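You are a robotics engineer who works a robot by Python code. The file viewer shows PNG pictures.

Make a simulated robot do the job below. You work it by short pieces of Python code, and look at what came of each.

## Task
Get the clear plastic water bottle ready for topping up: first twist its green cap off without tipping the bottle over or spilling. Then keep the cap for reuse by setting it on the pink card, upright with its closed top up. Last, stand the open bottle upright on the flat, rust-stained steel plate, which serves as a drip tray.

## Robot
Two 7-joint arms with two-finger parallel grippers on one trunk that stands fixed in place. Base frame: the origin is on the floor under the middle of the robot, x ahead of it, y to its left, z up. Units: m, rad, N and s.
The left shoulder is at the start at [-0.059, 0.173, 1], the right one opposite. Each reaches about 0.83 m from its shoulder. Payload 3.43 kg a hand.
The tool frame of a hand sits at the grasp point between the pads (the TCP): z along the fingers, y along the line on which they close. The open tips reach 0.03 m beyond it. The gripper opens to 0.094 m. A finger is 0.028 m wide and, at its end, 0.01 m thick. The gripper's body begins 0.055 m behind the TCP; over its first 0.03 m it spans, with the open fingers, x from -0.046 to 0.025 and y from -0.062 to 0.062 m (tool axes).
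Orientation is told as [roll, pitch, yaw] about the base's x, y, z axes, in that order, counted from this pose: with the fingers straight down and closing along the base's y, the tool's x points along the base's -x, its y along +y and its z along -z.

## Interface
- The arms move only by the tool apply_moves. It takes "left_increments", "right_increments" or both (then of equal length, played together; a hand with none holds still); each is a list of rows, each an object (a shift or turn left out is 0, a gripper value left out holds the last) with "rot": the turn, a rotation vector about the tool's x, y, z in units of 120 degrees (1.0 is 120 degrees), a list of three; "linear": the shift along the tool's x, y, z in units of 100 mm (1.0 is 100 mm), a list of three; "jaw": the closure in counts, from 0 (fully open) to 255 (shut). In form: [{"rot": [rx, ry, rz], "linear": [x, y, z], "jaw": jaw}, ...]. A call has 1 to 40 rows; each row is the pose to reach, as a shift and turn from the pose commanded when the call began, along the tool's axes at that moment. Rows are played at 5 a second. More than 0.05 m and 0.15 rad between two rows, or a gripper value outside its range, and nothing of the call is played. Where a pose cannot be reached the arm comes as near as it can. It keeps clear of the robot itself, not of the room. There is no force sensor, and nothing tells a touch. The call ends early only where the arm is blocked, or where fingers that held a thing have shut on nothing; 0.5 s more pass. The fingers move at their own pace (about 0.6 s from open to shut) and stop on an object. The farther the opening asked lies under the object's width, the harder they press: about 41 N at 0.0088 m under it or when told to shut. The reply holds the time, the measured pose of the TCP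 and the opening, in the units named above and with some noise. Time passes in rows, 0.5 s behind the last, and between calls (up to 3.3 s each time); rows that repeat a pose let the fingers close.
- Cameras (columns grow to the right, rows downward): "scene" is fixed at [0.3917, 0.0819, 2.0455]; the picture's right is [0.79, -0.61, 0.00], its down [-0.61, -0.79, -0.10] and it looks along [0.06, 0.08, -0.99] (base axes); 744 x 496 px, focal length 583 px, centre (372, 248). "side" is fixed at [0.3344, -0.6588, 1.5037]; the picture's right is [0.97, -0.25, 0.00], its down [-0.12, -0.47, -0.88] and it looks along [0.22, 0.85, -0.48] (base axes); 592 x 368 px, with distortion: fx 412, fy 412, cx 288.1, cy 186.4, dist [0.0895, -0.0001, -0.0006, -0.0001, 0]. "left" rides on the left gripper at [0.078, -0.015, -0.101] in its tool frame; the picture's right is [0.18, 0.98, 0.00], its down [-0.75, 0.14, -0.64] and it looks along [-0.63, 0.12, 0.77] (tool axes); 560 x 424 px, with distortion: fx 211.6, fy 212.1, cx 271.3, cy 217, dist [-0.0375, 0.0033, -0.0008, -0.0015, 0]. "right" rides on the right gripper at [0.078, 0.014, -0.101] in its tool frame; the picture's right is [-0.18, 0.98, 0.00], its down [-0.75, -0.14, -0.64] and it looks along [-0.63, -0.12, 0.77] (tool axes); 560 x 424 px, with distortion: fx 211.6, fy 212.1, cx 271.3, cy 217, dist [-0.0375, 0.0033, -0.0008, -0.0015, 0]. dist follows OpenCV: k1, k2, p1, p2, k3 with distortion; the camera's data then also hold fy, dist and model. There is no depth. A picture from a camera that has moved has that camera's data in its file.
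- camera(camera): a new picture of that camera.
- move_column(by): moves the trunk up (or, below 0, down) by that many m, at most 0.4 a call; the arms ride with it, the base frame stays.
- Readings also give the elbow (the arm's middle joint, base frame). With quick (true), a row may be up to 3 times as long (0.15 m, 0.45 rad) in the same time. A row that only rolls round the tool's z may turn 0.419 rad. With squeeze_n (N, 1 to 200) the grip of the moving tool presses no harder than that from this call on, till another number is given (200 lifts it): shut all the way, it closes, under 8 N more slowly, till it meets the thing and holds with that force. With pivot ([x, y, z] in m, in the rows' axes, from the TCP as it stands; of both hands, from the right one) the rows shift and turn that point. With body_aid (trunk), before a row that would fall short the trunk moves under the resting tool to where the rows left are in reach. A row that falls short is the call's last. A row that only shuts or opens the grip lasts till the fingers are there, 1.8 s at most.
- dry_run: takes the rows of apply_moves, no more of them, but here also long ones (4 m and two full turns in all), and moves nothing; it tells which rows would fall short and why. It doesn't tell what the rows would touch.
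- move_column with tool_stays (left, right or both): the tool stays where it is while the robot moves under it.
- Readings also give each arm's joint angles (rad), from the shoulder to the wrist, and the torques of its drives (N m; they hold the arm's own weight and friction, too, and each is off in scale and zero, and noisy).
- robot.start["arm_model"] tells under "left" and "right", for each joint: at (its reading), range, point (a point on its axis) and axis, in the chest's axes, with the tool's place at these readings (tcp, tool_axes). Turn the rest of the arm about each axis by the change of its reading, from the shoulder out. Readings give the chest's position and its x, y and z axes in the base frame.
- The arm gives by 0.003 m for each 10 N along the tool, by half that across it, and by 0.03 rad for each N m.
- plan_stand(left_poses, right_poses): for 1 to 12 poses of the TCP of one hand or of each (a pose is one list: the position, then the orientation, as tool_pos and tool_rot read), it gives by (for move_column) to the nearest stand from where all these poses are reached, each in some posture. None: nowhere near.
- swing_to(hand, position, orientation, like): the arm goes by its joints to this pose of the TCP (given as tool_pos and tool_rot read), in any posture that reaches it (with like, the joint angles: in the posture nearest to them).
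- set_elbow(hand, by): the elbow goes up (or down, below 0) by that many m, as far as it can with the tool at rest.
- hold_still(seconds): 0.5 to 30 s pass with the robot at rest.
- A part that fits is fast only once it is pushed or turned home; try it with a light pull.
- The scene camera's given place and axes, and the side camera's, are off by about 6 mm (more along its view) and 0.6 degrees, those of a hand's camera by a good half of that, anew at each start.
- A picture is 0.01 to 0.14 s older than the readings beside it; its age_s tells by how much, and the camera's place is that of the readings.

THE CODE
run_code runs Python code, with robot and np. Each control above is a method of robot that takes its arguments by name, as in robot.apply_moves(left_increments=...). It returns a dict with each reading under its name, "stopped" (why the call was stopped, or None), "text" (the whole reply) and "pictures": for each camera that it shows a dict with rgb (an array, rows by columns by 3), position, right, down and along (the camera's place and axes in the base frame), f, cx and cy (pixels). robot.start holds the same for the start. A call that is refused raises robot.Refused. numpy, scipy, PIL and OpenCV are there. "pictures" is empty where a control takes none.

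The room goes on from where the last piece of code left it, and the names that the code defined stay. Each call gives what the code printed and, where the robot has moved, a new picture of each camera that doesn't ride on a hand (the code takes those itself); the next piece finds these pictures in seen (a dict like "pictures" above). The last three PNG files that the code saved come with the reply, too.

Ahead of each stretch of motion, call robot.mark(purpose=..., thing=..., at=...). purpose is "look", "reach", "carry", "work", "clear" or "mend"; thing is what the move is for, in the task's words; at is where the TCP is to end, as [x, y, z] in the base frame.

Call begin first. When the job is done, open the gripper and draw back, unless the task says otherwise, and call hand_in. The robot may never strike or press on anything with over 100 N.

Request:
begin()

```text
The code runs in /workdir/runs/start0.
time: 0.0
left_tool_pos: [0.257, 0.1501, 1.2418]
left_tool_rot: [-0.001, 0.0, 0.002]
left_opening: 0.0942
left_joint angles: [-0.241, 0.019, 0.424, 1.232, -0.405, 1.963, 0.496]
left_joint torques: [-2.3, -9.59, 1.47, -3.82, 0.06, -0.02, 0.04]
left_elbow: [0.0214, 0.2628, 1.3021]
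right_tool_pos: [0.2917, -0.0586, 1.2419]
right_tool_rot: [0.0, 0.0, 0.0]
right_opening: 0.094
right_joint angles: [-0.731, 0.272, 0.065, 0.998, -0.403, 1.991, 0.625]
right_joint torques: [-3.29, -8.11, 2.08, -4.9, 0.02, -0.02, -0.06]
right_elbow: [0.0735, -0.2015, 1.2935]
trunk travel left (down, up): [-0.277, 0.058]
chest position: [-0.0877, 0.0, 1.0041]
chest axes: [[0.9894, 0.0004, -0.1455], [-0.0004, 1.0, 0.0], [0.1455, 0.0001, 0.9894]]
at 0 s; pictures: scene, side
```

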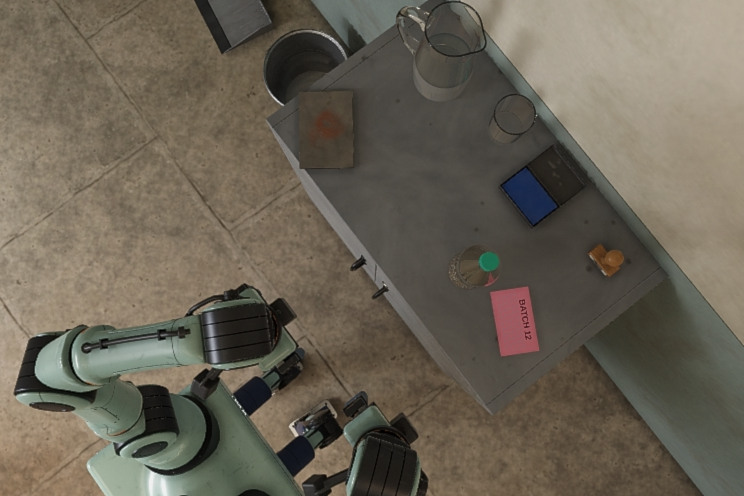

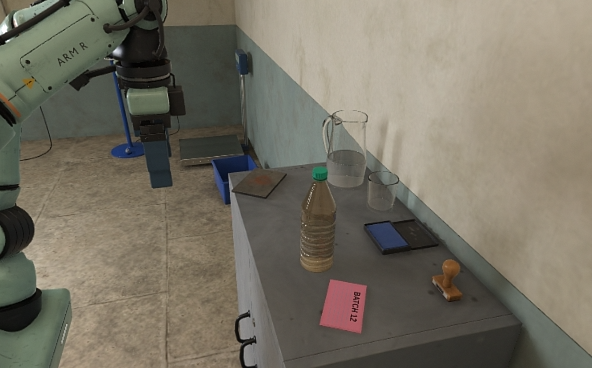

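```python
import cv2, json
from PIL import Image
S=robot.start
print(S.keys())
for k,v in S.items():
    if k not in('pictures',): print(k, v)
for k,p in S['pictures'].items():
    print(k,{a:b for a,b in p.items() if a!='rgb'})
def crop(p,x0,y0,x1,y1,s,name):
    im=Image.fromarray(np.asarray(p['rgb'],dtype=np.uint8)).crop((x0,y0,x1,y1)).resize(((x1-x0)*s,(y1-y0)*s),Image.BICUBIC); im.save(name)
crop(S['pictures']['scene'],430,220,570,370,7,'a.png')
crop(S['pictures']['side'],270,150,390,340,6,'b.png')
L=robot.camera(camera='left'); R=robot.camera(camera='right')
print(L.keys()); print({a:b for a,b in L['pictures']['left'].items() if a!='rgb'})
Image.fromarray(np.hstack([L['pictures']['left']['rgb'],R['pictures']['right']['rgb']])).save('c.png')
```

```text
dict_keys(['stopped', 'text', 'time', 'left_tool_pos', 'left_tool_rot', 'left_opening', 'left_joint angles', 'left_joint torques', 'left_elbow', 'right_tool_pos', 'right_tool_rot', 'right_opening', 'right_joint angles', 'right_joint torques', 'right_elbow', 'trunk travel left (down, up)', 'chest position', 'chest axes', 'pictures', 'arm_model'])
stopped None
text time: 0.0
left_tool_pos: [0.257, 0.1501, 1.2418]
left_tool_rot: [-0.001, 0.0, 0.002]
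left_opening: 0.0942
left_joint angles: [-0.241, 0.019, 0.424, 1.232, -0.405, 1.963, 0.496]
left_joint torques: [-2.3, -9.59, 1.47, -3.82, 0.06, -0.02, 0.04]
left_elbow: [0.0214, 0.2628, 1.3021]
right_tool_pos: [0.2917, -0.0586, 1.2419]
right_tool_rot: [0.0, 0.0, 0.0]
right_opening: 0.094
right_joint angles: [-0.731, 0.272, 0.065, 0.998, -0.403, 1.991, 0.625]
right_joint torques: [-3.29, -8.11, 2.08, -4.9, 0.02, -0.02, -0.06]
right_elbow: [0.0735, -0.2015, 1.2935]
trunk travel left (down, up): [-0.277, 0.058]
chest position: [-0.0877, 0.0, 1.0041]
chest axes: [[0.9894, 0.0004, -0.1455], [-0.0004, 1.0, 0.0], [0.1455, 0.0001, 0.9894]]
time 0.0
left_tool_pos [0.257, 0.1501, 1.2418]
left_tool_rot [-0.001, 0.0, 0.002]
left_opening 0.0942
left_joint angles [-0.241, 0.019, 0.424, 1.232, -0.405, 1.963, 0.496]
left_joint torques [-2.3, -9.59, 1.47, -3.82, 0.06, -0.02, 0.04]
left_elbow [0.0214, 0.2628, 1.3021]
right_tool_pos [0.2917, -0.0586, 1.2419]
right_tool_rot [0.0, 0.0, 0.0]
right_opening 0.094
right_joint angles [-0.731, 0.272, 0.065, 0.998, -0.403, 1.991, 0.625]
right_joint torques [-3.29, -8.11, 2.08, -4.9, 0.02, -0.02, -0.06]
right_elbow [0.0735, -0.2015, 1.2935]
trunk travel left (down, up) [-0.277, 0.058]
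chest position [-0.0877, 0.0, 1.0041]
chest axes [[0.9894, 0.0004, -0.1455], [-0.0004, 1.0, 0.0], [0.1455, 0.0001, 0.9894]]
arm_model {'left': {'at': [-0.24068, 0.01868, 0.42429, 1.2322, -0.40492, 1.9635, 0.49637], 'range': [[-2.25147, 2.25147], [-1.46608, 2.05949], [-2.56563, 2.56563], [0.03491, 2.56563], [-2.86234, 2.86234], [-2.00713, 2.00713], [-3.00197, 3.00197]], 'point': [[0.03, 0.1192, -0.1485], [0.03, 0.1734, 0.0], [0.0318, 0.2062, 0.091], [0.0638, 0.2618, 0.3102], [0.1264, 0.2382, 0.3867], [0.2778, 0.1492, 0.4873], [0.288, 0.1492, 0.418]], 'axis': [[0.0, 0.3429, 0.9394], [0.2383, 0.9123, -0.333], [-0.0182, -0.3386, -0.9408], [0.6169, 0.7367, -0.2771], [-0.7482, 0.4397, -0.4969], [0.4708, 0.8795, 0.0693], [-0.1455, -0.0001, 0.9894]], 'slides': [False, False, False, False, False, False, False], 'tcp': [0.3076, 0.1492, 0.2845], 'tool_axes': [[-0.9894, -0.0005, -0.1455], [-0.0005, 1.0, 0.0], [0.1455, 0.0001, -0.9894]]}, 'right': {'at': [-0.73182, 0.27227, 0.06493, 0.99798, -0.40247, 1.99055, 0.62535], 'range': [[-2.25147, 2.25147], [-1.46608, 2.05949], [-2.56563, 2.56563], [0.03491, 2.56563], [-2.86234, 2.86234], [-2.00713, 2.00713], [-3.00197, 3.00197]], 'point': [[0.03, -0.1192, -0.1485], [0.03, -0.1734, 0.0], [0.0493, -0.1891, 0.0935], [0.1183, -0.1992, 0.311], [0.1755, -0.1674, 0.3888], [0.3116, -0.0591, 0.4922], [0.3218, -0.0591, 0.423]], 'axis': [[0.0, 0.3429, -0.9394], [-0.6682, 0.6989, 0.2551], [0.2, -0.1615, 0.9664], [-0.7133, 0.6522, 0.2566], [0.673, 0.5348, 0.511], [-0.5795, 0.8105, -0.0852], [0.1456, 0.0, -0.9894]], 'slides': [False, False, False, False, False, False, False], 'tcp': [0.3415, -0.0591, 0.2894], 'tool_axes': [[-0.9894, -0.0003, -0.1456], [-0.0003, 1.0, 0.0], [0.1456, 0.0, -0.9894]]}}
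scene {'position': array([0.3917, 0.0819, 2.0455]), 'right': array([ 0.7904, -0.6126,  0.    ]), 'down': array([-0.6093, -0.7861, -0.1045]), 'along': array([ 0.064 ,  0.0826, -0.9945]), 'f': 583.3, 'cx': 372.0, 'cy': 248.0, 'age_s': 0.037}
right {'position': array([ 0.2133, -0.0454,  1.3418]), 'right': array([1.831e-01, 9.830e-01, 1.000e-04]), 'down': array([ 0.7527, -0.1403,  0.6432]), 'along': array([ 0.6323, -0.1177, -0.7657]), 'f': 211.6, 'cx': 271.3, 'cy': 217.0, 'fy': 212.1, 'dist': array([-0.0375,  0.0033, -0.0008, -0.0015,  0.    ]), 'model': 'radial', 'age_s': 0.037}
left {'position': array([0.1799, 0.1346, 1.3416]), 'right': array([-1.855e-01,  9.826e-01, -2.000e-04]), 'down': array([0.753 , 0.1423, 0.6424]), 'along': array([ 0.6313,  0.1191, -0.7664]), 'f': 211.6, 'cx': 271.3, 'cy': 217.0, 'fy': 212.1, 'dist': array([-0.0375,  0.0033, -0.0008, -0.0015,  0.    ]), 'model': 'radial', 'age_s': 0.036}
side {'position': array([ 0.3344, -0.6588,  1.5037]), 'right': array([ 0.9686, -0.2486,  0.    ]), 'down': array([-0.1197, -0.4664, -0.8764]), 'along': array([ 0.2179,  0.8489, -0.4815]), 'f': 412.0, 'cx': 288.1, 'cy': 186.4, 'fy': 412.0, 'dist': array([ 0.0895, -0.0001, -0.0006, -0.0001,  0.    ]), 'model': 'radial', 'age_s': 0.035}
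dict_keys(['stopped', 'text', 'taken', 'pictures'])
{'position': array([0.1799, 0.1346, 1.3416]), 'right': array([-1.855e-01,  9.826e-01, -2.000e-04]), 'down': array([0.753 , 0.1423, 0.6424]), 'along': array([ 0.6313,  0.1191, -0.7664]), 'f': 211.6, 'cx': 271.3, 'cy': 217.0, 'fy': 212.1, 'dist': array([-0.0375,  0.0033, -0.0008, -0.0015,  0.    ]), 'model': 'radial', 'age_s': 0.036}
at 0 s; pictures: a.png, b.png, c.png
```

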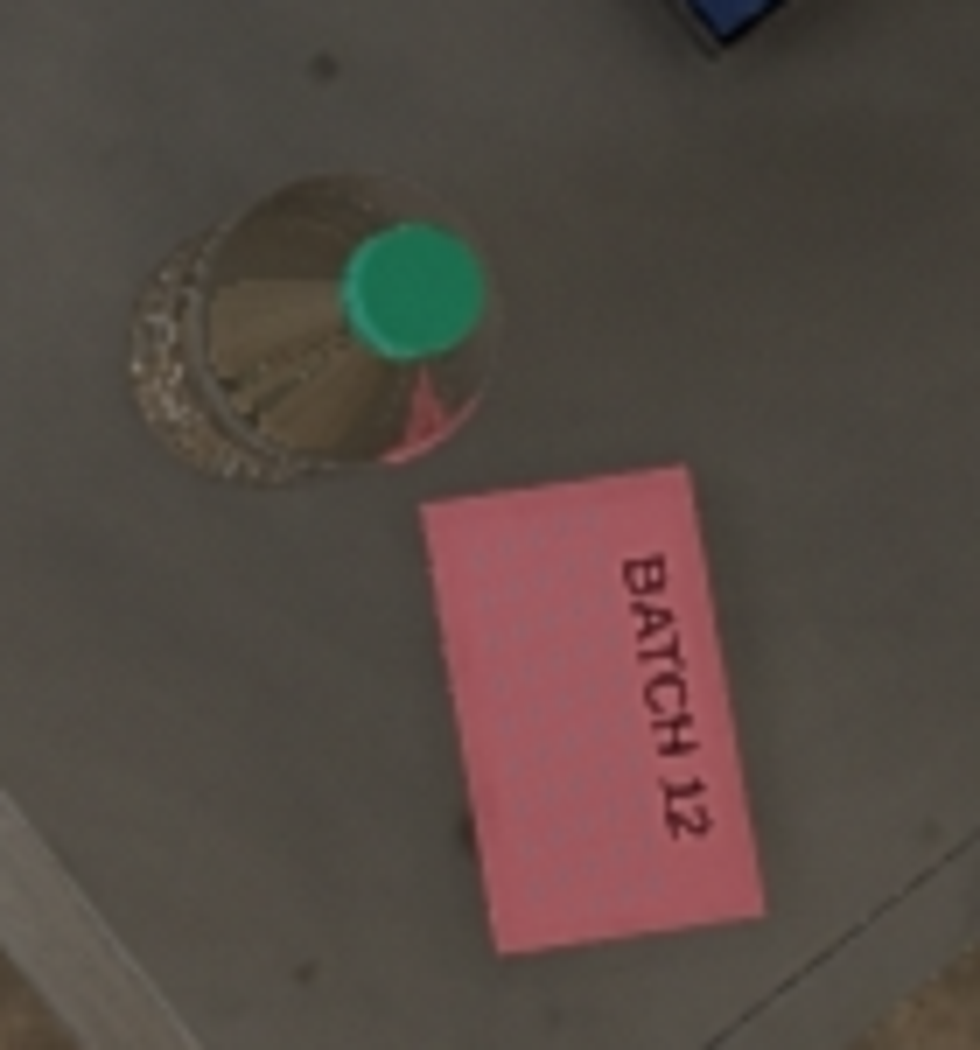

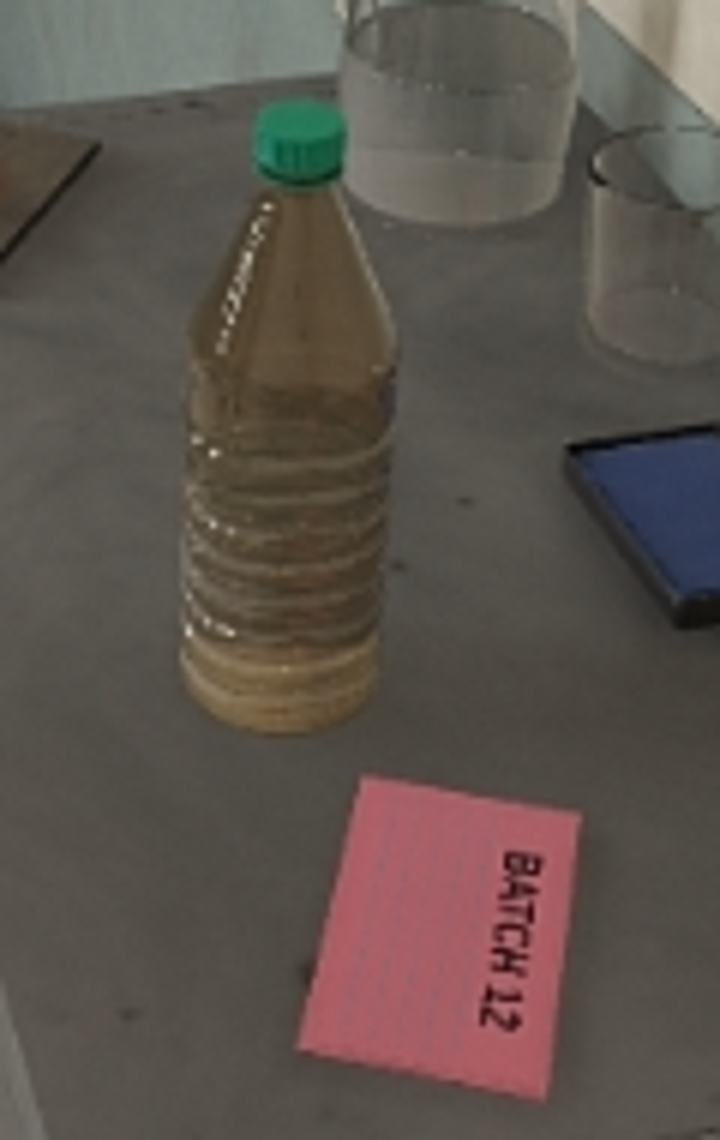

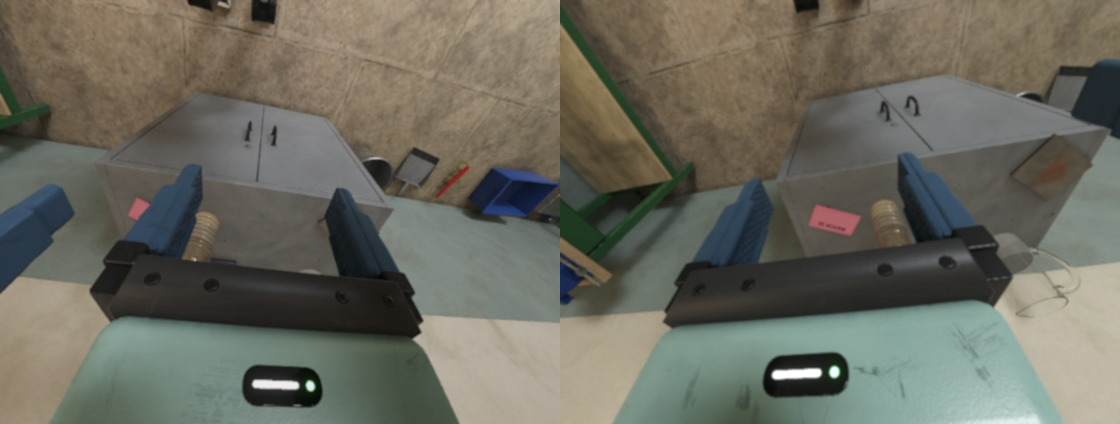

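```python
P0=S['pictures']
def ray(p,u,v):
    K=np.array([[p['f'],0,p['cx']],[0,p.get('fy',p['f']),p['cy']],[0,0,1.]])
    d=np.array(p.get('dist',np.zeros(5)),float)
    x,y=cv2.undistortPointsIter(np.array([[[u,v]]],float),K,d,None,None,(3,100,1e-9))[0,0]
    r=p['right']*x+p['down']*y+p['along']; return np.array(p['position']),r/np.linalg.norm(r)
def proj(p,X):
    X=np.atleast_2d(X)-p['position']
    c=np.stack([X@p['right'],X@p['down'],X@p['along']],1)
    K=np.array([[p['f'],0,p['cx']],[0,p.get('fy',p['f']),p['cy']],[0,0,1.]])
    return cv2.projectPoints(c,np.zeros(3),np.zeros(3),K,np.array(p.get('dist',np.zeros(5)),float))[0][:,0]
def tri(*rs):
    A=np.zeros((3,3));b=np.zeros(3)
    for o,d in rs:
        M=np.eye(3)-np.outer(d,d);A+=M;b+=M@o
    X=np.linalg.solve(A,b)
    return X,[round(float(np.linalg.norm(np.cross(X-o,d))),4) for o,d in rs]
def onz(p,u,v,z):
    o,d=ray(p,u,v);return o+d*(z-o[2])/d[2]
np.set_printoptions(precision=4,suppress=True)
sc,sd=P0['scene'],P0['side']
def A(x,y): return (430+x/7-.5,220+y/7-.5)
def B(x,y): return (270+x/6-.5,150+y/6-.5)
for n,a,b in [('cap',A(420,287),B(301,118)),('c1',A(420,505),B(363,774)),('c2',A(688,463),B(583,813)),('c3',A(766,914),B(546,1101)),('c4',A(498,955),B(297,1049))]:
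    print(n,*tri(ray(sc,*a),ray(sd,*b)))
crop(sc,255,70,395,190,7,'a.png')
crop(sd,215,150,305,220,10,'b.png')
crop(P0['right'],220,110,560,290,4,'c.png')
```

```text
cap [0.5788 0.0305 1.143 ] [0.0032, 0.0032]
c1 [ 0.5898 -0.0301  0.913 ] [0.0026, 0.0026]
c2 [ 0.6562 -0.0665  0.9127] [0.0022, 0.0022]
c3 [ 0.5955 -0.1757  0.9096] [0.0022, 0.0022]
c4 [ 0.5296 -0.1392  0.91  ] [0.0028, 0.0028]
at 0 s; pictures: a.png, b.png, c.png
```

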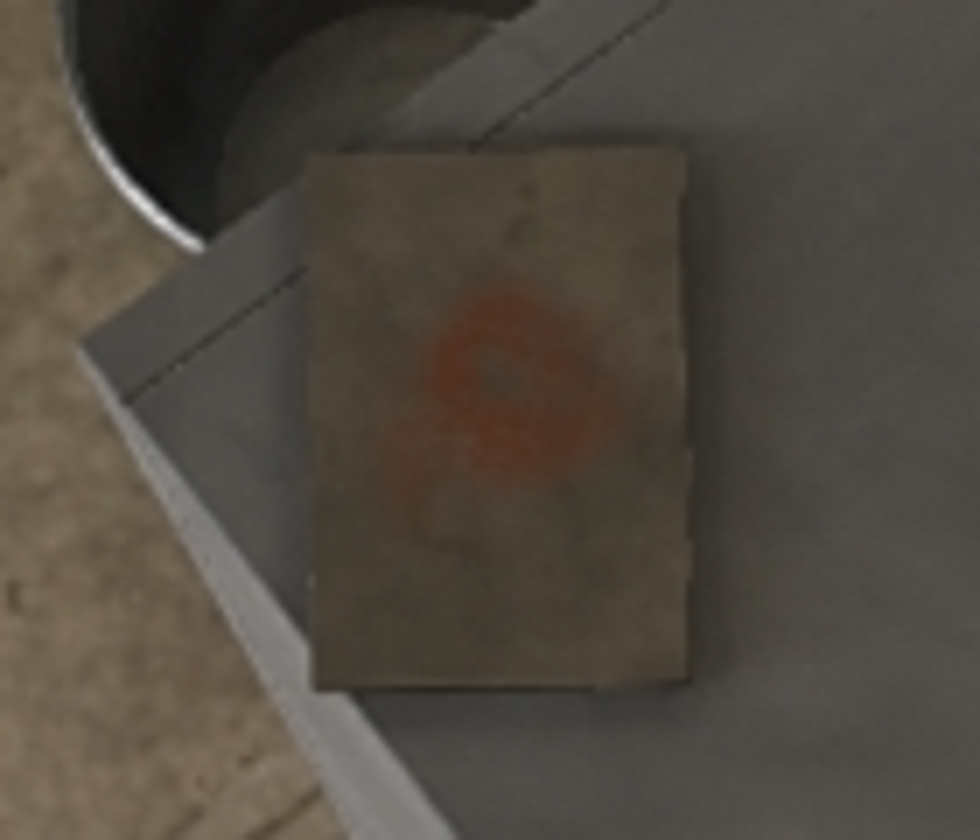

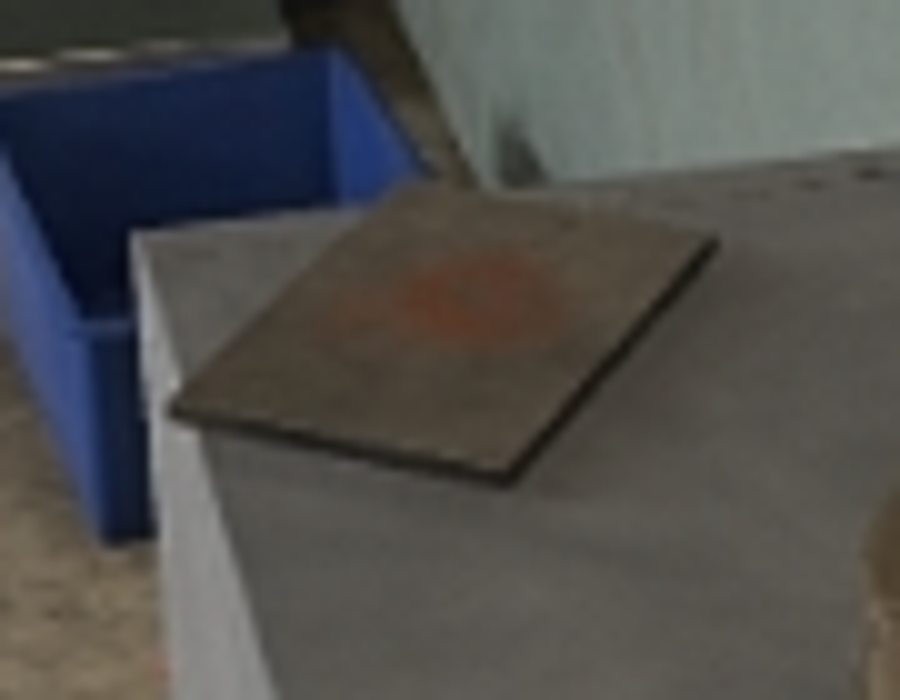

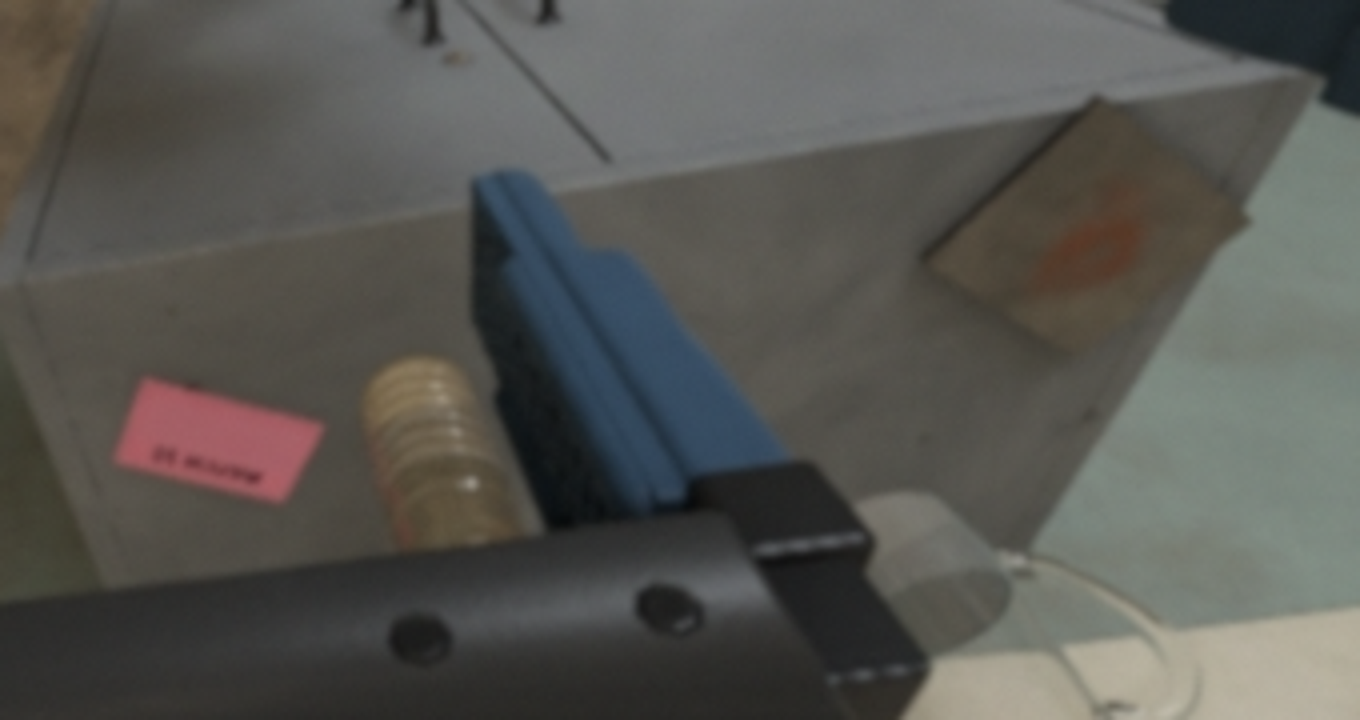

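```python
rc=P0['right'];lc=P0['left']
def A2(x,y): return (255+x/7-.5,70+y/7-.5)
def B2(x,y): return (215+x/10-.5,150+y/10-.5)
def C(x,y): return (220+x/4-.5,110+y/4-.5)
obs=[('c1',A(420,505),B(363,774),C(325,424)),('c2',A(688,463),B(583,813),C(281,505)),('c3',A(766,914),B(546,1101),C(113,462)),('c4',A(498,955),B(297,1049),C(144,378)),
('p1',A2(313,688),B2(170,407),C(1098,98)),('p2',A2(693,680),B2(508,472),C(926,262)),('p3',A2(686,148),B2(718,234),C(1075,355)),('p4',A2(306,154),B2(412,180),C(1252,220)),('tc',A2(79,343),B2(133,232),C(1325,78))]
for n,a,b,c in obs:
    print(n,*tri(ray(sc,*a),ray(sd,*b)),*tri(ray(sc,*a),ray(sd,*b),ray(rc,*c)))
# bottle width
for y,x0,x1 in [(140,254,347),(350,188,400),(500,184,392),(660,180,380)]:
    o,d0=ray(sd,*B(x0,y));o,d1=ray(sd,*B(x1,y))
    d=(d0+d1)/2; t=np.dot(np.array([0.5788,0.0305])-o[:2],d[:2])/np.dot(d[:2],d[:2])
    print(y,o+d*t,np.linalg.norm(d0-d1)*t)
print(np.linalg.norm(onz(sc,*A(420,222),1.143)-onz(sc,*A(420,355),1.143)))
for n,uv in [('pitcher',(440,77)),('glass',(507,124)),('pad',(500,185)),('stamp',(603,261)),('corner',(492,414)),('corner2',(668,276))]: print(n,onz(sc,*uv,0.912))
crop(lc,80,120,420,290,4,'c.png')
crop(sd,70,0,250,200,5,'b.png')
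```

```text
c1 [ 0.5898 -0.0301  0.913 ] [0.0026, 0.0026] [ 0.5883 -0.031   0.9082] [0.0049, 0.0042, 0.0065]
c2 [ 0.6562 -0.0665  0.9127] [0.0022, 0.0022] [ 0.6549 -0.0687  0.91  ] [0.0043, 0.0035, 0.0058]
c3 [ 0.5955 -0.1757  0.9096] [0.0022, 0.0022] [ 0.5935 -0.1781  0.9081] [0.0046, 0.0029, 0.0059]
c4 [ 0.5296 -0.1392  0.91  ] [0.0028, 0.0028] [ 0.5277 -0.1411  0.9077] [0.005, 0.003, 0.0057]
p1 [0.4414 0.3892 0.9197] [0.0068, 0.0068] [0.4395 0.3909 0.9128] [0.009, 0.007, 0.0069]
p2 [0.5274 0.3254 0.9217] [0.0064, 0.0064] [0.5259 0.3278 0.9147] [0.0089, 0.0061, 0.0066]
p3 [0.6194 0.4482 0.9248] [0.0065, 0.0065] [0.6184 0.4534 0.9148] [0.0099, 0.007, 0.0085]
p4 [0.5342 0.5136 0.9224] [0.0057, 0.0057] [0.5325 0.5182 0.9137] [0.0087, 0.0063, 0.0076]
tc [0.4475 0.5112 0.9159] [0.0086, 0.0086] [0.4466 0.5129 0.9107] [0.0097, 0.0084, 0.0048]
140 [0.5759 0.0315 1.134 ] 0.030582998071943594
350 [0.5765 0.0313 1.0526] 0.07306775360046264
500 [0.5766 0.0313 0.9896] 0.07419337758587097
660 [0.576  0.0315 0.9175] 0.07405249263606682
0.029595438112658478
pitcher [0.7854 0.3661 0.912 ]
glass [0.8306 0.2077 0.912 ]
pad [0.7413 0.12   0.912 ]
stamp [ 0.805 -0.12   0.912]
corner [ 0.4506 -0.2137  0.912 ]
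corner2 [ 0.886  -0.2198  0.912 ]
at 0 s; pictures: c.png, b.png
```

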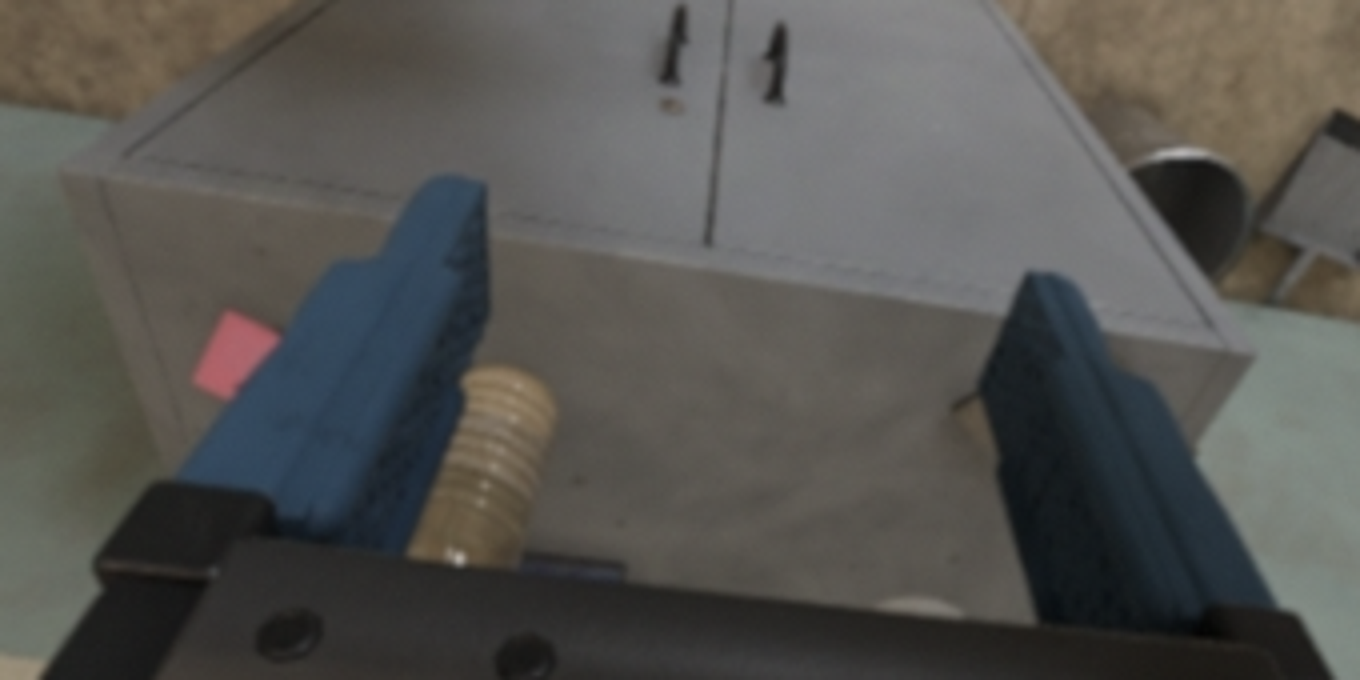

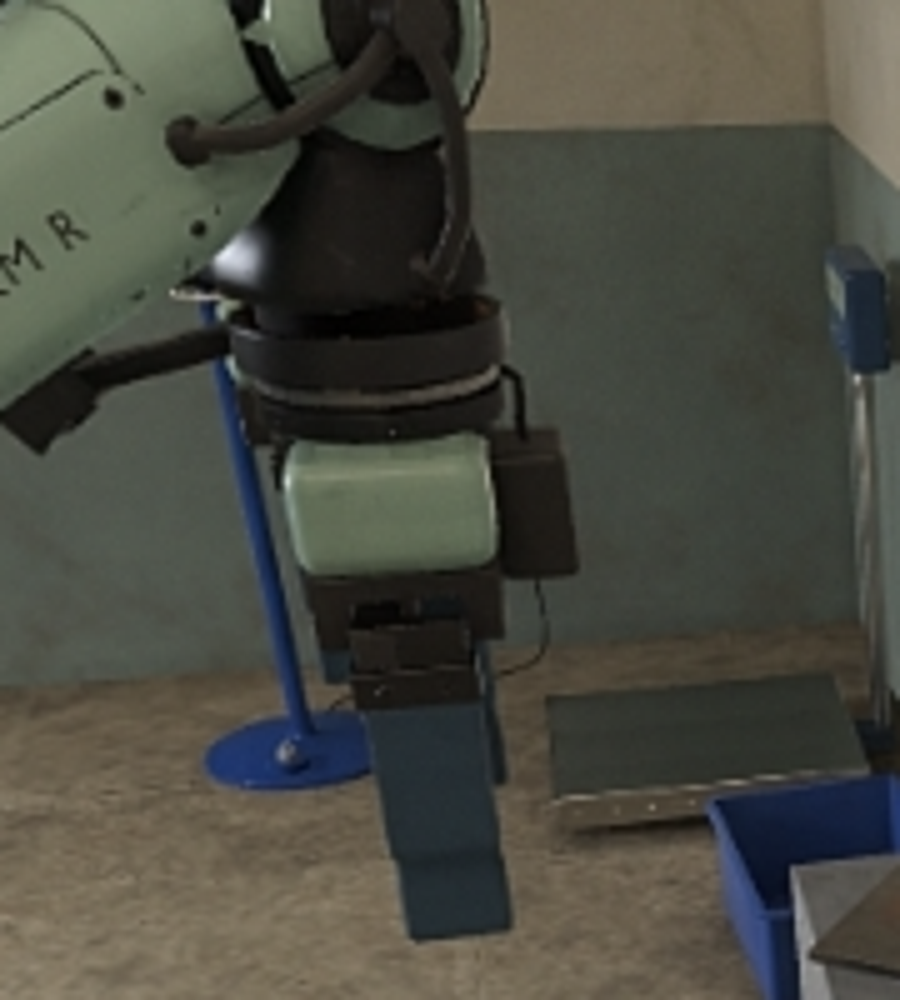

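```python
from scipy.spatial.transform import Rotation as Rot, Slerp
from scipy.optimize import least_squares
R0=np.diag([-1.,1,-1])
def rpy2R(r): return Rot.from_euler('xyz',r).as_matrix()@R0
def R2rpy(R): return Rot.from_matrix(R@R0.T).as_euler('xyz')
AM=S['arm_model']
def fk(h,q,st=S,allp=False):
    m=AM[h];T=np.eye(4);pts=[]
    for i in range(7):
        p=np.array(m['point'][i]);a=np.array(m['axis'][i]);a/=np.linalg.norm(a)
        pts.append(T[:3,:3]@p+T[:3,3])
        Ri=Rot.from_rotvec(a*(q[i]-m['at'][i])).as_matrix()
        Ti=np.eye(4);Ti[:3,:3]=Ri;Ti[:3,3]=p-Ri@p;T=T@Ti
    Cx=np.array(st['chest axes']).T;cp=np.array(st['chest position'])
    pos=Cx@(T[:3,:3]@np.array(m['tcp'])+T[:3,3])+cp;Rr=Cx@T[:3,:3]@np.array(m['tool_axes']).T
    if allp: return pos,Rr,np.array(pts)@Cx.T+cp
    return pos,Rr
print(fk('left',S['left_joint angles'],allp=True))
def ps(**k):
    try:
        r=robot.plan_stand(**k);return r['text']
    except robot.Refused as e: return 'REF '+str(e)
for p in [[0.578,0.03,1.15,0,0,0],[0.53,0.03,1.15,0,0,0],[0.49,0.03,1.15,0,0,0],[0.49,-0.05,1.15,0,0,0],[0.45,0.0,1.17,0,0,0],[0.40,0.0,1.17,0,0,0],[0.59,-0.10,0.94,0,0,0],[0.57,-0.12,0.94,0,0,0],[0.578,0.03,1.15,0,-0.5,0.3]]:
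    print(p,ps(right_poses=[p]))
for p in [[0.578,0.03,1.02,0,-1.4,-0.5],[0.53,0.42,1.02,0,-1.4,0.3]]:
    print(p,ps(left_poses=[p]))
```

```text
(array([0.2582, 0.1493, 1.2408]), array([[-1.0001, -0.0005,  0.0003],
       [-0.0005,  1.    , -0.0002],
       [-0.0003, -0.0002, -1.0001]]), array([[-0.0797,  0.1192,  0.8528],
       [-0.0581,  0.1734,  0.9997],
       [-0.043 ,  0.2062,  1.0895],
       [ 0.0206,  0.2618,  1.3017],
       [ 0.0936,  0.2383,  1.3683],
       [ 0.2581,  0.1493,  1.4458],
       [ 0.2581,  0.1493,  1.3757]]))
[0.578, 0.03, 1.15, 0, 0, 0] by: None
[0.53, 0.03, 1.15, 0, 0, 0] by: None
[0.49, 0.03, 1.15, 0, 0, 0] by: None
[0.49, -0.05, 1.15, 0, 0, 0] by: None
[0.45, 0.0, 1.17, 0, 0, 0] by: None
[0.4, 0.0, 1.17, 0, 0, 0] by: None
[0.59, -0.1, 0.94, 0, 0, 0] by: None
[0.57, -0.12, 0.94, 0, 0, 0] by: None
[0.578, 0.03, 1.15, 0, -0.5, 0.3] by: None
[0.578, 0.03, 1.02, 0, -1.4, -0.5] by: 0.0
[0.53, 0.42, 1.02, 0, -1.4, 0.3] by: 0.0
at 0 s; pictures: scene, side
```

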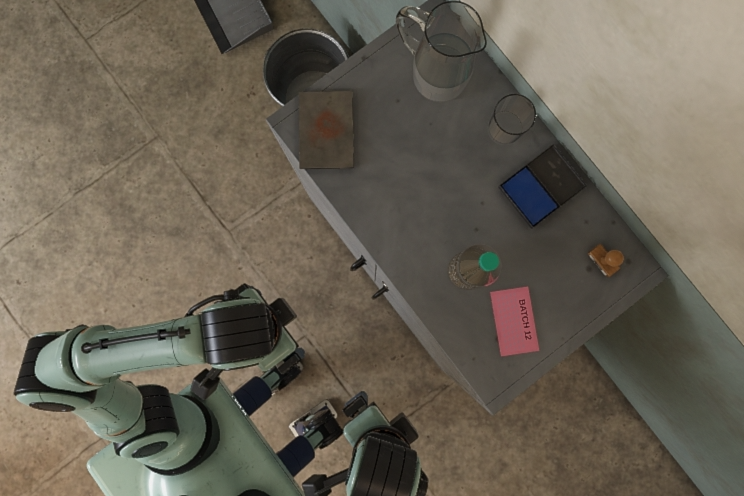

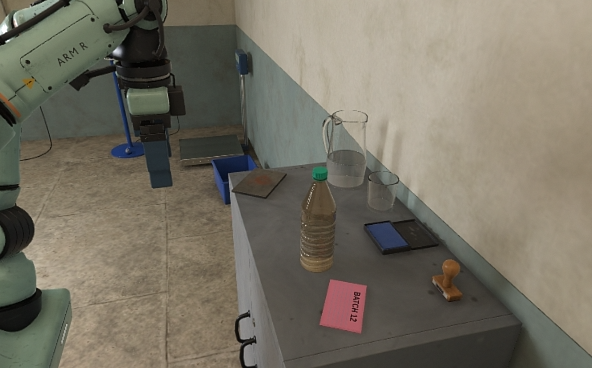

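```python
for xy in [(0.55,-0.133),(0.56,-0.128),(0.575,-0.125),(0.592,-0.104)]:
    print(xy,[(t,ps(right_poses=[[xy[0]-0.03*np.sin(np.radians(t)),xy[1],0.943,0,-np.radians(t),0]])) for t in (0,3,6,9,12,15)])
for p in [[0.36,0.0,1.10,0,0,0],[0.36,0.0,1.15,0,0,0],[0.36,0.0,1.20,0,0,0],[0.36,-0.05,1.20,0,0,0],[0.38,-0.05,1.17,0,0,0],[0.33,-0.05,1.22,0,0,0]]:
    print(p,ps(right_poses=[p]))
def ik(h,pos,Rr,q0,st=S,w=0.01):
    rg=np.array(AM[h]['range']);q0=np.clip(q0,rg[:,0]+1e-4,rg[:,1]-1e-4)
    def f(q):
        p,Rq=fk(h,q,st);return np.r_[(p-pos)*5,Rot.from_matrix(Rq@Rr.T).as_rotvec(),w*(q-q0)]
    r=least_squares(f,q0,bounds=(rg[:,0],rg[:,1]));return r.x,np.linalg.norm(r.fun[:3])/5,np.linalg.norm(r.fun[3:6])
def follow(h,p0,Ra,p1,Rb,q,st=S,n=12):
    sl=Slerp([0,1],Rot.from_matrix([Ra,Rb]));e=0
    for t in np.linspace(0,1,n+1)[1:]:
        q,ep,er=ik(h,p0+(np.array(p1)-p0)*t,sl(t).as_matrix(),q,st);e=max(e,ep,er/5)
    return q,e
ql=np.array(S['left_joint angles']);pl=np.array(S['left_tool_pos'])
for yaw in (-0.3,-0.6,-0.8,-1.0):
  for pit in (-1.57,-1.35):
    Rg=rpy2R([0,pit,yaw]);pg=np.array([0.578,0.03,1.02])
    q,e=follow('left',pl,R0,pg,Rg,ql)
    print(yaw,pit,q,round(e,4),fk('left',q,allp=True)[2][3])
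```

```text
(0.55, -0.133) [(0, 'by: None'), (3, 'by: None'), (6, 'by: None'), (9, 'by: 0.0'), (12, 'by: 0.0'), (15, 'by: 0.0')]
(0.56, -0.128) [(0, 'by: None'), (3, 'by: None'), (6, 'by: None'), (9, 'by: None'), (12, 'by: 0.0'), (15, 'by: 0.0')]
(0.575, -0.125) [(0, 'by: None'), (3, 'by: None'), (6, 'by: None'), (9, 'by: None'), (12, 'by: None'), (15, 'by: 0.0')]
(0.592, -0.104) [(0, 'by: None'), (3, 'by: None'), (6, 'by: None'), (9, 'by: None'), (12, 'by: None'), (15, 'by: None')]
[0.36, 0.0, 1.1, 0, 0, 0] by: 0.0
[0.36, 0.0, 1.15, 0, 0, 0] by: 0.0
[0.36, 0.0, 1.2, 0, 0, 0] by: None
[0.36, -0.05, 1.2, 0, 0, 0] by: None
[0.38, -0.05, 1.17, 0, 0, 0] by: 0.0
[0.33, -0.05, 1.22, 0, 0, 0] by: 0.0
-0.3 -1.57 [ 0.4918  1.8864  2.0867  1.7544 -2.8623  0.8927  0.4476] 0.0124 [0.2109 0.2578 0.8393]
-0.3 -1.35 [ 0.2019  0.6413  0.6684  1.7249 -2.8319  0.5824  2.1378] 0.0001 [0.1868 0.2767 1.1857]
-0.6 -1.57 [ 0.0302  0.6249  0.2113  1.6747 -0.736  -0.7089  0.0549] 0.0 [0.1895 0.2554 1.1926]
-0.6 -1.35 [ 0.1685  0.5917  0.4645  1.6339 -0.7184 -0.3192 -0.0267] 0.0 [0.1788 0.277  1.1956]
-0.8 -1.57 [ 0.6798  1.1739  1.395   1.5459 -0.1317 -0.0001 -1.381 ] 0.0001 [0.2023 0.3658 1.0184]
-0.8 -1.35 [ 0.5654  0.885   1.1253  1.5072 -0.1038  0.0819 -1.1016] 0.0 [0.196  0.3445 1.1062]
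-1.0 -1.57 [ 0.4195  0.8475  0.7432  1.3628  1.2096  0.6036 -2.3033] 0.0001 [0.2078 0.3185 1.1156]
-1.0 -1.35 [ 0.4675  0.8521  0.9343  1.3259  0.4739  0.437  -1.6448] 0.0 [0.2035 0.3256 1.1164]
at 0 s; pictures: scene, side
```

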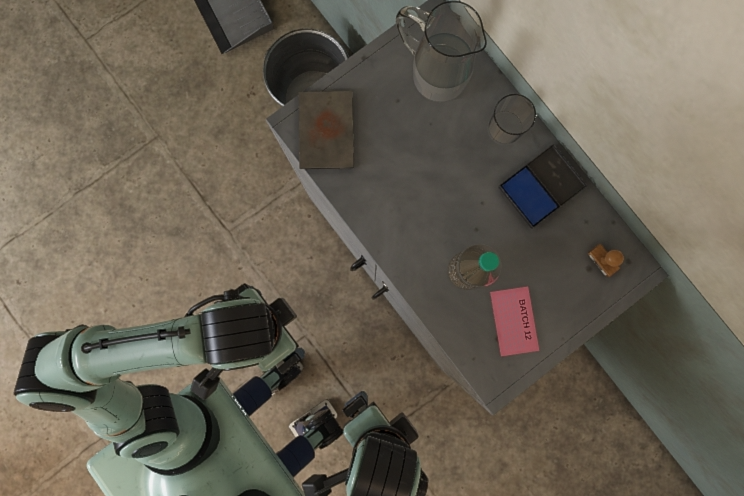

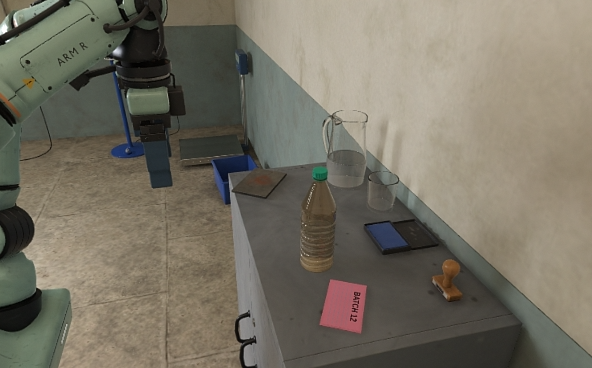

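```python
def adj(p,d):
    q=dict(p);M=np.stack([p['right'],p['down'],p['along']],1)
    q['position']=np.array(p['position'])+M@d[:3];M=M@Rot.from_rotvec(d[3:]).as_matrix()
    q['right'],q['down'],q['along']=M.T;return q
def D(x,y): return (80+x/4-.5,120+y/4-.5)
def E(x,y): return (70+x/5-.5,y/5-.5)
OBS=[]
for n,a,b,c in obs: OBS+=[(n,'scene',sc,a),(n,'side',sd,b),(n,'right',rc,c)]
OBS+=[('c4','left',lc,D(229,309)),('c3','left',lc,D(191,383)),('tc','left',lc,D(1256,355)),('p2','left',lc,D(951,409))]
OBS+=[('f1','side',sd,E(408,941)),('f2','side',sd,E(513,932))]
FIX={'f1':np.array([0.2777,-0.1156,1.2119]),'f2':np.array([0.3057,-0.1156,1.2119])}
CN=['scene','side','left','right']
def BA():
    names=sorted({o[0] for o in OBS}-set(FIX))
    X0=[tri(*[ray(p,*uv) for m,c,p,uv in OBS if m==n])[0] for n in names]
    def f(x):
        d=dict(zip(CN,x[:24].reshape(4,6)));X=dict(zip(names,x[24:].reshape(-1,3)));X.update(FIX)
        r=[(proj(adj(p,d[c]),X[n])[0]-uv)/0.5 for n,c,p,uv in OBS]
        for c in CN:
            k=1 if c in('scene','side') else .55
            r.append(d[c]/np.array([.004,.004,.006,.007,.007,.007])/k)
        r.append(np.array([X[a][2]-X['c1'][2] for a in('c2','c3','c4','tc')]+[X[a][2]-X['p1'][2] for a in('p2','p3','p4')])/0.0007)
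        return np.concatenate(r)
    r=least_squares(f,np.r_[np.zeros(24),np.ravel(X0)],x_scale=0.005)
    return dict(zip(CN,r.x[:24].reshape(4,6))),dict(zip(names,r.x[24:].reshape(-1,3))),r
DC,PT,r=BA();print(DC,PT,np.sqrt(np.mean(r.fun**2)),np.abs(r.fun).max())
print('cap',tri(ray(adj(sc,DC['scene']),*A(420,287)),ray(adj(sd,DC['side']),*B(301,118))))

CMD={'left':[np.array([0.257,0.1501,1.2419]),R0.copy()],'right':[np.array([0.2917,-0.0586,1.2419]),R0.copy()]}
def rows(h,path):
    p0,Ra=CMD[h];out=[]
    for w in path:
        r={'linear':(Ra.T@(np.array(w[0])-p0)/0.1).tolist(),'rot':(Rot.from_matrix(Ra.T@w[1]).as_rotvec()/np.radians(120)).tolist()}
        if len(w)>2 and w[2] is not None: r['jaw']=int(w[2])
        out.append(r)
    return out
def seg(a,b,n,ease=False):
    sl=Slerp([0,1],Rot.from_matrix([a[1],b[1]]));ts=np.linspace(0,1,n+1)[1:]
    if ease: ts=0.5*ts+0.5*(1-np.cos(np.pi*ts))/2
    return [(np.array(a[0])+(np.array(b[0])-a[0])*t,sl(min(t,1)).as_matrix()) for t in ts]
def mk(left,right):
    n=max(len(left or []),len(right or []));k={}
    if left: k['left_increments']=rows('left',left+[left[-1]]*(n-len(left)))
    if right: k['right_increments']=rows('right',right+[right[-1]]*(n-len(right)))
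    return k
def dry(left=None,right=None):
    try: return robot.dry_run(**mk(left,right))['text']
    except robot.Refused as e: return 'REF '+str(e)
def LR(yaw): return rpy2R([0,-np.radians(75),yaw])
TILT=np.radians(20)
def RP(cap,yaw,up=0):
    Rr=rpy2R([0,-TILT,yaw]);return (np.array(cap)+[0,0,up]-Rr@np.array([0,0,0.02]),Rr)
bt=np.array([0.578,0.03,1.025])
for H in ([0.33,-0.04,0.97],[0.31,-0.06,0.96]):
  for y0,y1 in((-0.5,-1.0),(-0.75,-1.2)):
    H=np.array(H);cap=H+[0,0,0.115]
    g=(bt,LR(y0));pre=(bt-0.11*g[1][:,2],g[1])
    Lp=seg(CMD['left'],pre,3)+[g,(bt+[0,0,.025],g[1]),(np.array([0.38,-0.03,1.05]),LR(y1)),(H,LR(y1))]
    Rp=[tuple(CMD['right'])]*7+seg(CMD['right'],RP(cap,-2.0,0.05),3)+[RP(cap,y) for y in np.linspace(-2.0,3.4,19)]+[RP(cap,3.4,0.04)]
    print(H,y0,dry(Lp,Rp))
```

```text
{'scene': array([-0.0022,  0.0013, -0.005 , -0.0052, -0.0019, -0.0092]), 'side': array([ 0.0008,  0.0042,  0.004 , -0.0045,  0.0029,  0.0003]), 'left': array([-0.0004, -0.0025, -0.0017,  0.0043, -0.001 ,  0.0057]), 'right': array([ 0.0006,  0.0019,  0.0028, -0.0021,  0.0007, -0.0006])} {'c1': array([ 0.5884, -0.0339,  0.9057]), 'c2': array([ 0.6555, -0.0708,  0.9059]), 'c3': array([ 0.5942, -0.1811,  0.9059]), 'c4': array([ 0.5283, -0.1441,  0.9055]), 'p1': array([0.4387, 0.3882, 0.9088]), 'p2': array([0.5255, 0.3263, 0.909 ]), 'p3': array([0.618 , 0.4526, 0.9089]), 'p4': array([0.531 , 0.5168, 0.9088]), 'tc': array([0.4463, 0.5112, 0.9057])} 0.6782318671346279 1.895889268699591
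cap (array([0.5783, 0.0275, 1.1348]), [0.0004, 0.0004])
[ 0.33 -0.04  0.97] -0.5 right hand would fall short: row 30 (row 30: joint 6, 7 at its end (1 is at the shoulder); short by 0.018 m and 0.0 rad; the last pose is in reach with the trunk moved by 0.05 m; with body_aid the robot looks for a place from which the rows are in reach)
[ 0.33 -0.04  0.97] -0.75 right hand would fall short: row 30 (row 30: joint 6, 7 at its end (1 is at the shoulder); short by 0.018 m and 0.0 rad; the last pose is in reach with the trunk moved by 0.05 m; with body_aid the robot looks for a place from which the rows are in reach)
[ 0.31 -0.06  0.96] -0.5 every row is in reach
[ 0.31 -0.06  0.96] -0.75 every row is in reach
at 0 s; pictures: scene, side
```

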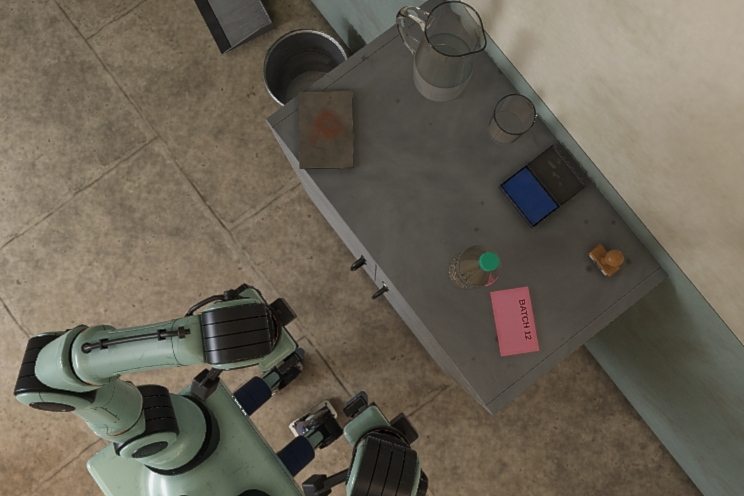

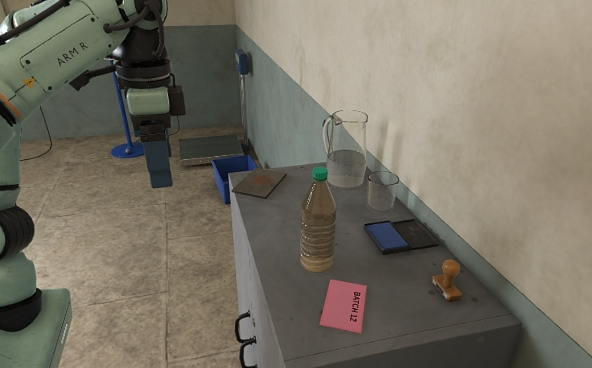

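```python
def go(left=None,right=None,**kw):
    r=robot.apply_moves(**mk(left,right),**kw)
    for h,pth in(('left',left),('right',right)):
        if pth: CMD[h]=[np.array(pth[-1][0]),np.array(pth[-1][1])]
    print(r['text']);print('stopped',r['stopped'])
    for h in('left','right'):
        print(h,'err',np.array(r[h+'_tool_pos'])-CMD[h][0],Rot.from_matrix(rpy2R(r[h+'_tool_rot'])@CMD[h][1].T).as_rotvec())
    return r
def cam(c): return robot.camera(camera=c)['pictures'][c]
bt=np.array([0.5783,0.0275,1.02]);RG=LR(-0.6)
pre=(bt-0.10*RG[:,2],RG)
path=seg(CMD['left'],pre,14,True)
d=dry(path+[(bt,RG)]);print(d)
if 'every row' in d:
    robot.mark(purpose='reach',thing='clear plastic water bottle',at=pre[0].tolist())
    st=go(left=path)
    l1=cam('left');crop(l1,0,0,560,424,2,'a.png')
```

```text
every row is in reach
time: 4.8
left_tool_pos: [0.4979, 0.0814, 1.0453]
left_tool_rot: [0.001, -1.311, -0.596]
left_opening: 0.0942
left_joint angles: [0.895, 0.614, 1.319, 1.958, 0.302, -0.229, -1.288]
left_joint torques: [-3.89, -15.9, 4.46, -3.02, -0.25, -0.33, 0.07]
left_elbow: [0.1156, 0.3832, 1.1735]
right_tool_pos: [0.2916, -0.0589, 1.242]
right_tool_rot: [0.0, 0.0, 0.0]
right_opening: 0.094
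right_joint angles: [-0.731, 0.272, 0.065, 0.997, -0.403, 1.991, 0.625]
right_joint torques: [-3.32, -7.73, 2.43, -4.95, 0.03, -0.01, -0.06]
right_elbow: [0.0735, -0.2015, 1.2935]
left joints allow a turn about the tool's z of: [3.316, -6.109]
trunk travel left (down, up): [-0.277, 0.058]
chest position: [-0.0879, -0.0002, 1.0039]
chest axes: [[0.9894, 0.0, -0.1454], [0.0, 1.0, 0.0002], [0.1454, -0.0002, 0.9894]]
stopped None
left err [-0.0007 -0.0006 -0.0006] [-0.0009 -0.0018  0.005 ]
right err [-0.0001 -0.0003  0.0001] [0. 0. 0.]
at 5 s; pictures: scene, side, a.png
```

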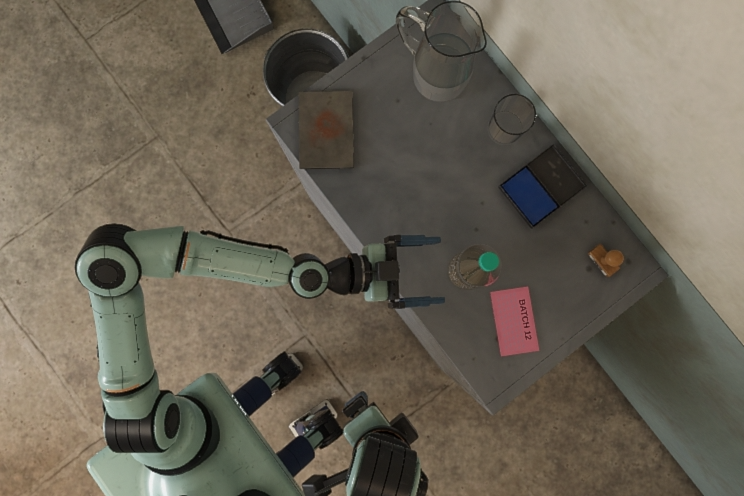

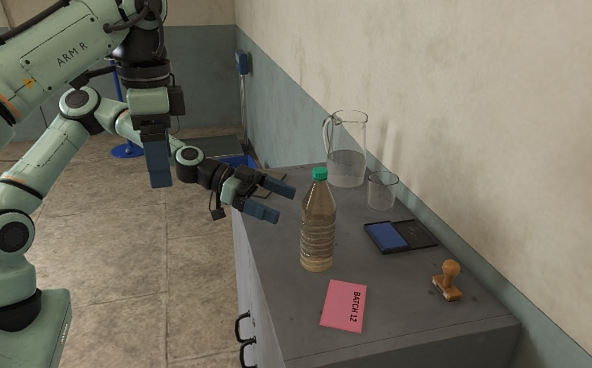

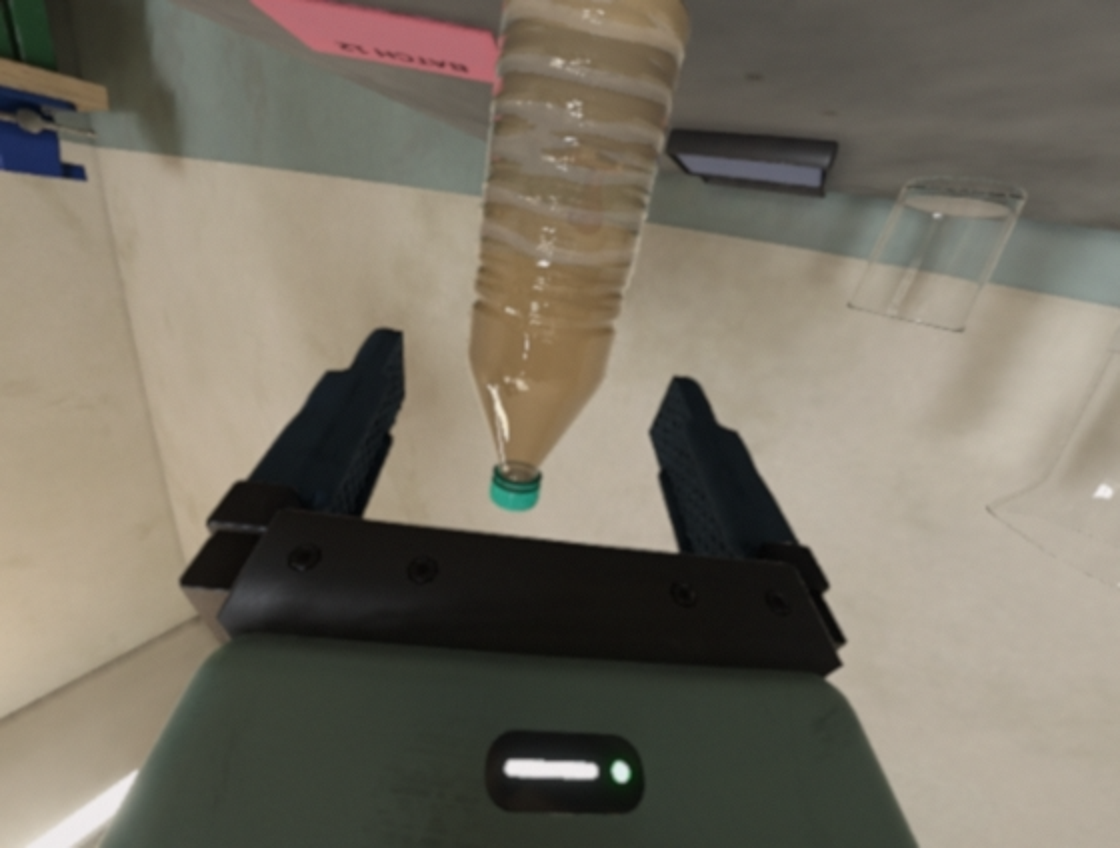

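```python
def circ(c,r,n=60,Rr=np.eye(3)):
    t=np.linspace(0,2*np.pi,n);return np.array(c)+np.stack([r*np.cos(t),r*np.sin(t),0*t],1)@Rr.T
def tips(st,h):
    p=np.array(st[h+'_tool_pos']);Rr=rpy2R(st[h+'_tool_rot']);o=st[h+'_opening']/2
    return [p+np.array([[.014,s*o,-.02],[.014,s*o,.03],[-.014,s*o,.03],[-.014,s*o,-.02]])@Rr.T for s in(1,-1)]
def over(p,d,curves,box,s,name,gain=1):
    x0,y0,x1,y1=box
    im=cv2.resize(np.asarray(p['rgb'],np.uint8)[y0:y1,x0:x1],None,fx=s,fy=s,interpolation=cv2.INTER_CUBIC)
    im=(255*(im/255.)**(1/gain)).astype(np.uint8)
    for c in curves:
        uv=(proj(adj(p,d),c)+.5-[x0,y0])*s-.5
        cv2.polylines(im,[np.round(uv).astype(np.int32)],False,(255,255,0),1)
    Image.fromarray(im).save(name)
def bott(x,y,z0): return [circ([x,y,z0],.037),circ([x,y,z0+.14],.037),circ([x,y,z0+.229],.015),circ([x,y,z0+.214],.015)]
cv_=bott(.5783,.0275,.9057)+tips(st,'left')
over(l1,DC['left'],cv_,(160,0,380,280),4,'a.png',1.3)
over(seen['scene'],DC['scene'],cv_,(380,210,520,330),7,'b.png',1.3)
over(seen['side'],DC['side'],cv_,(200,150,350,280),7,'c.png',1.3)
```

```text
at 5 s; pictures: a.png, b.png, c.png
```

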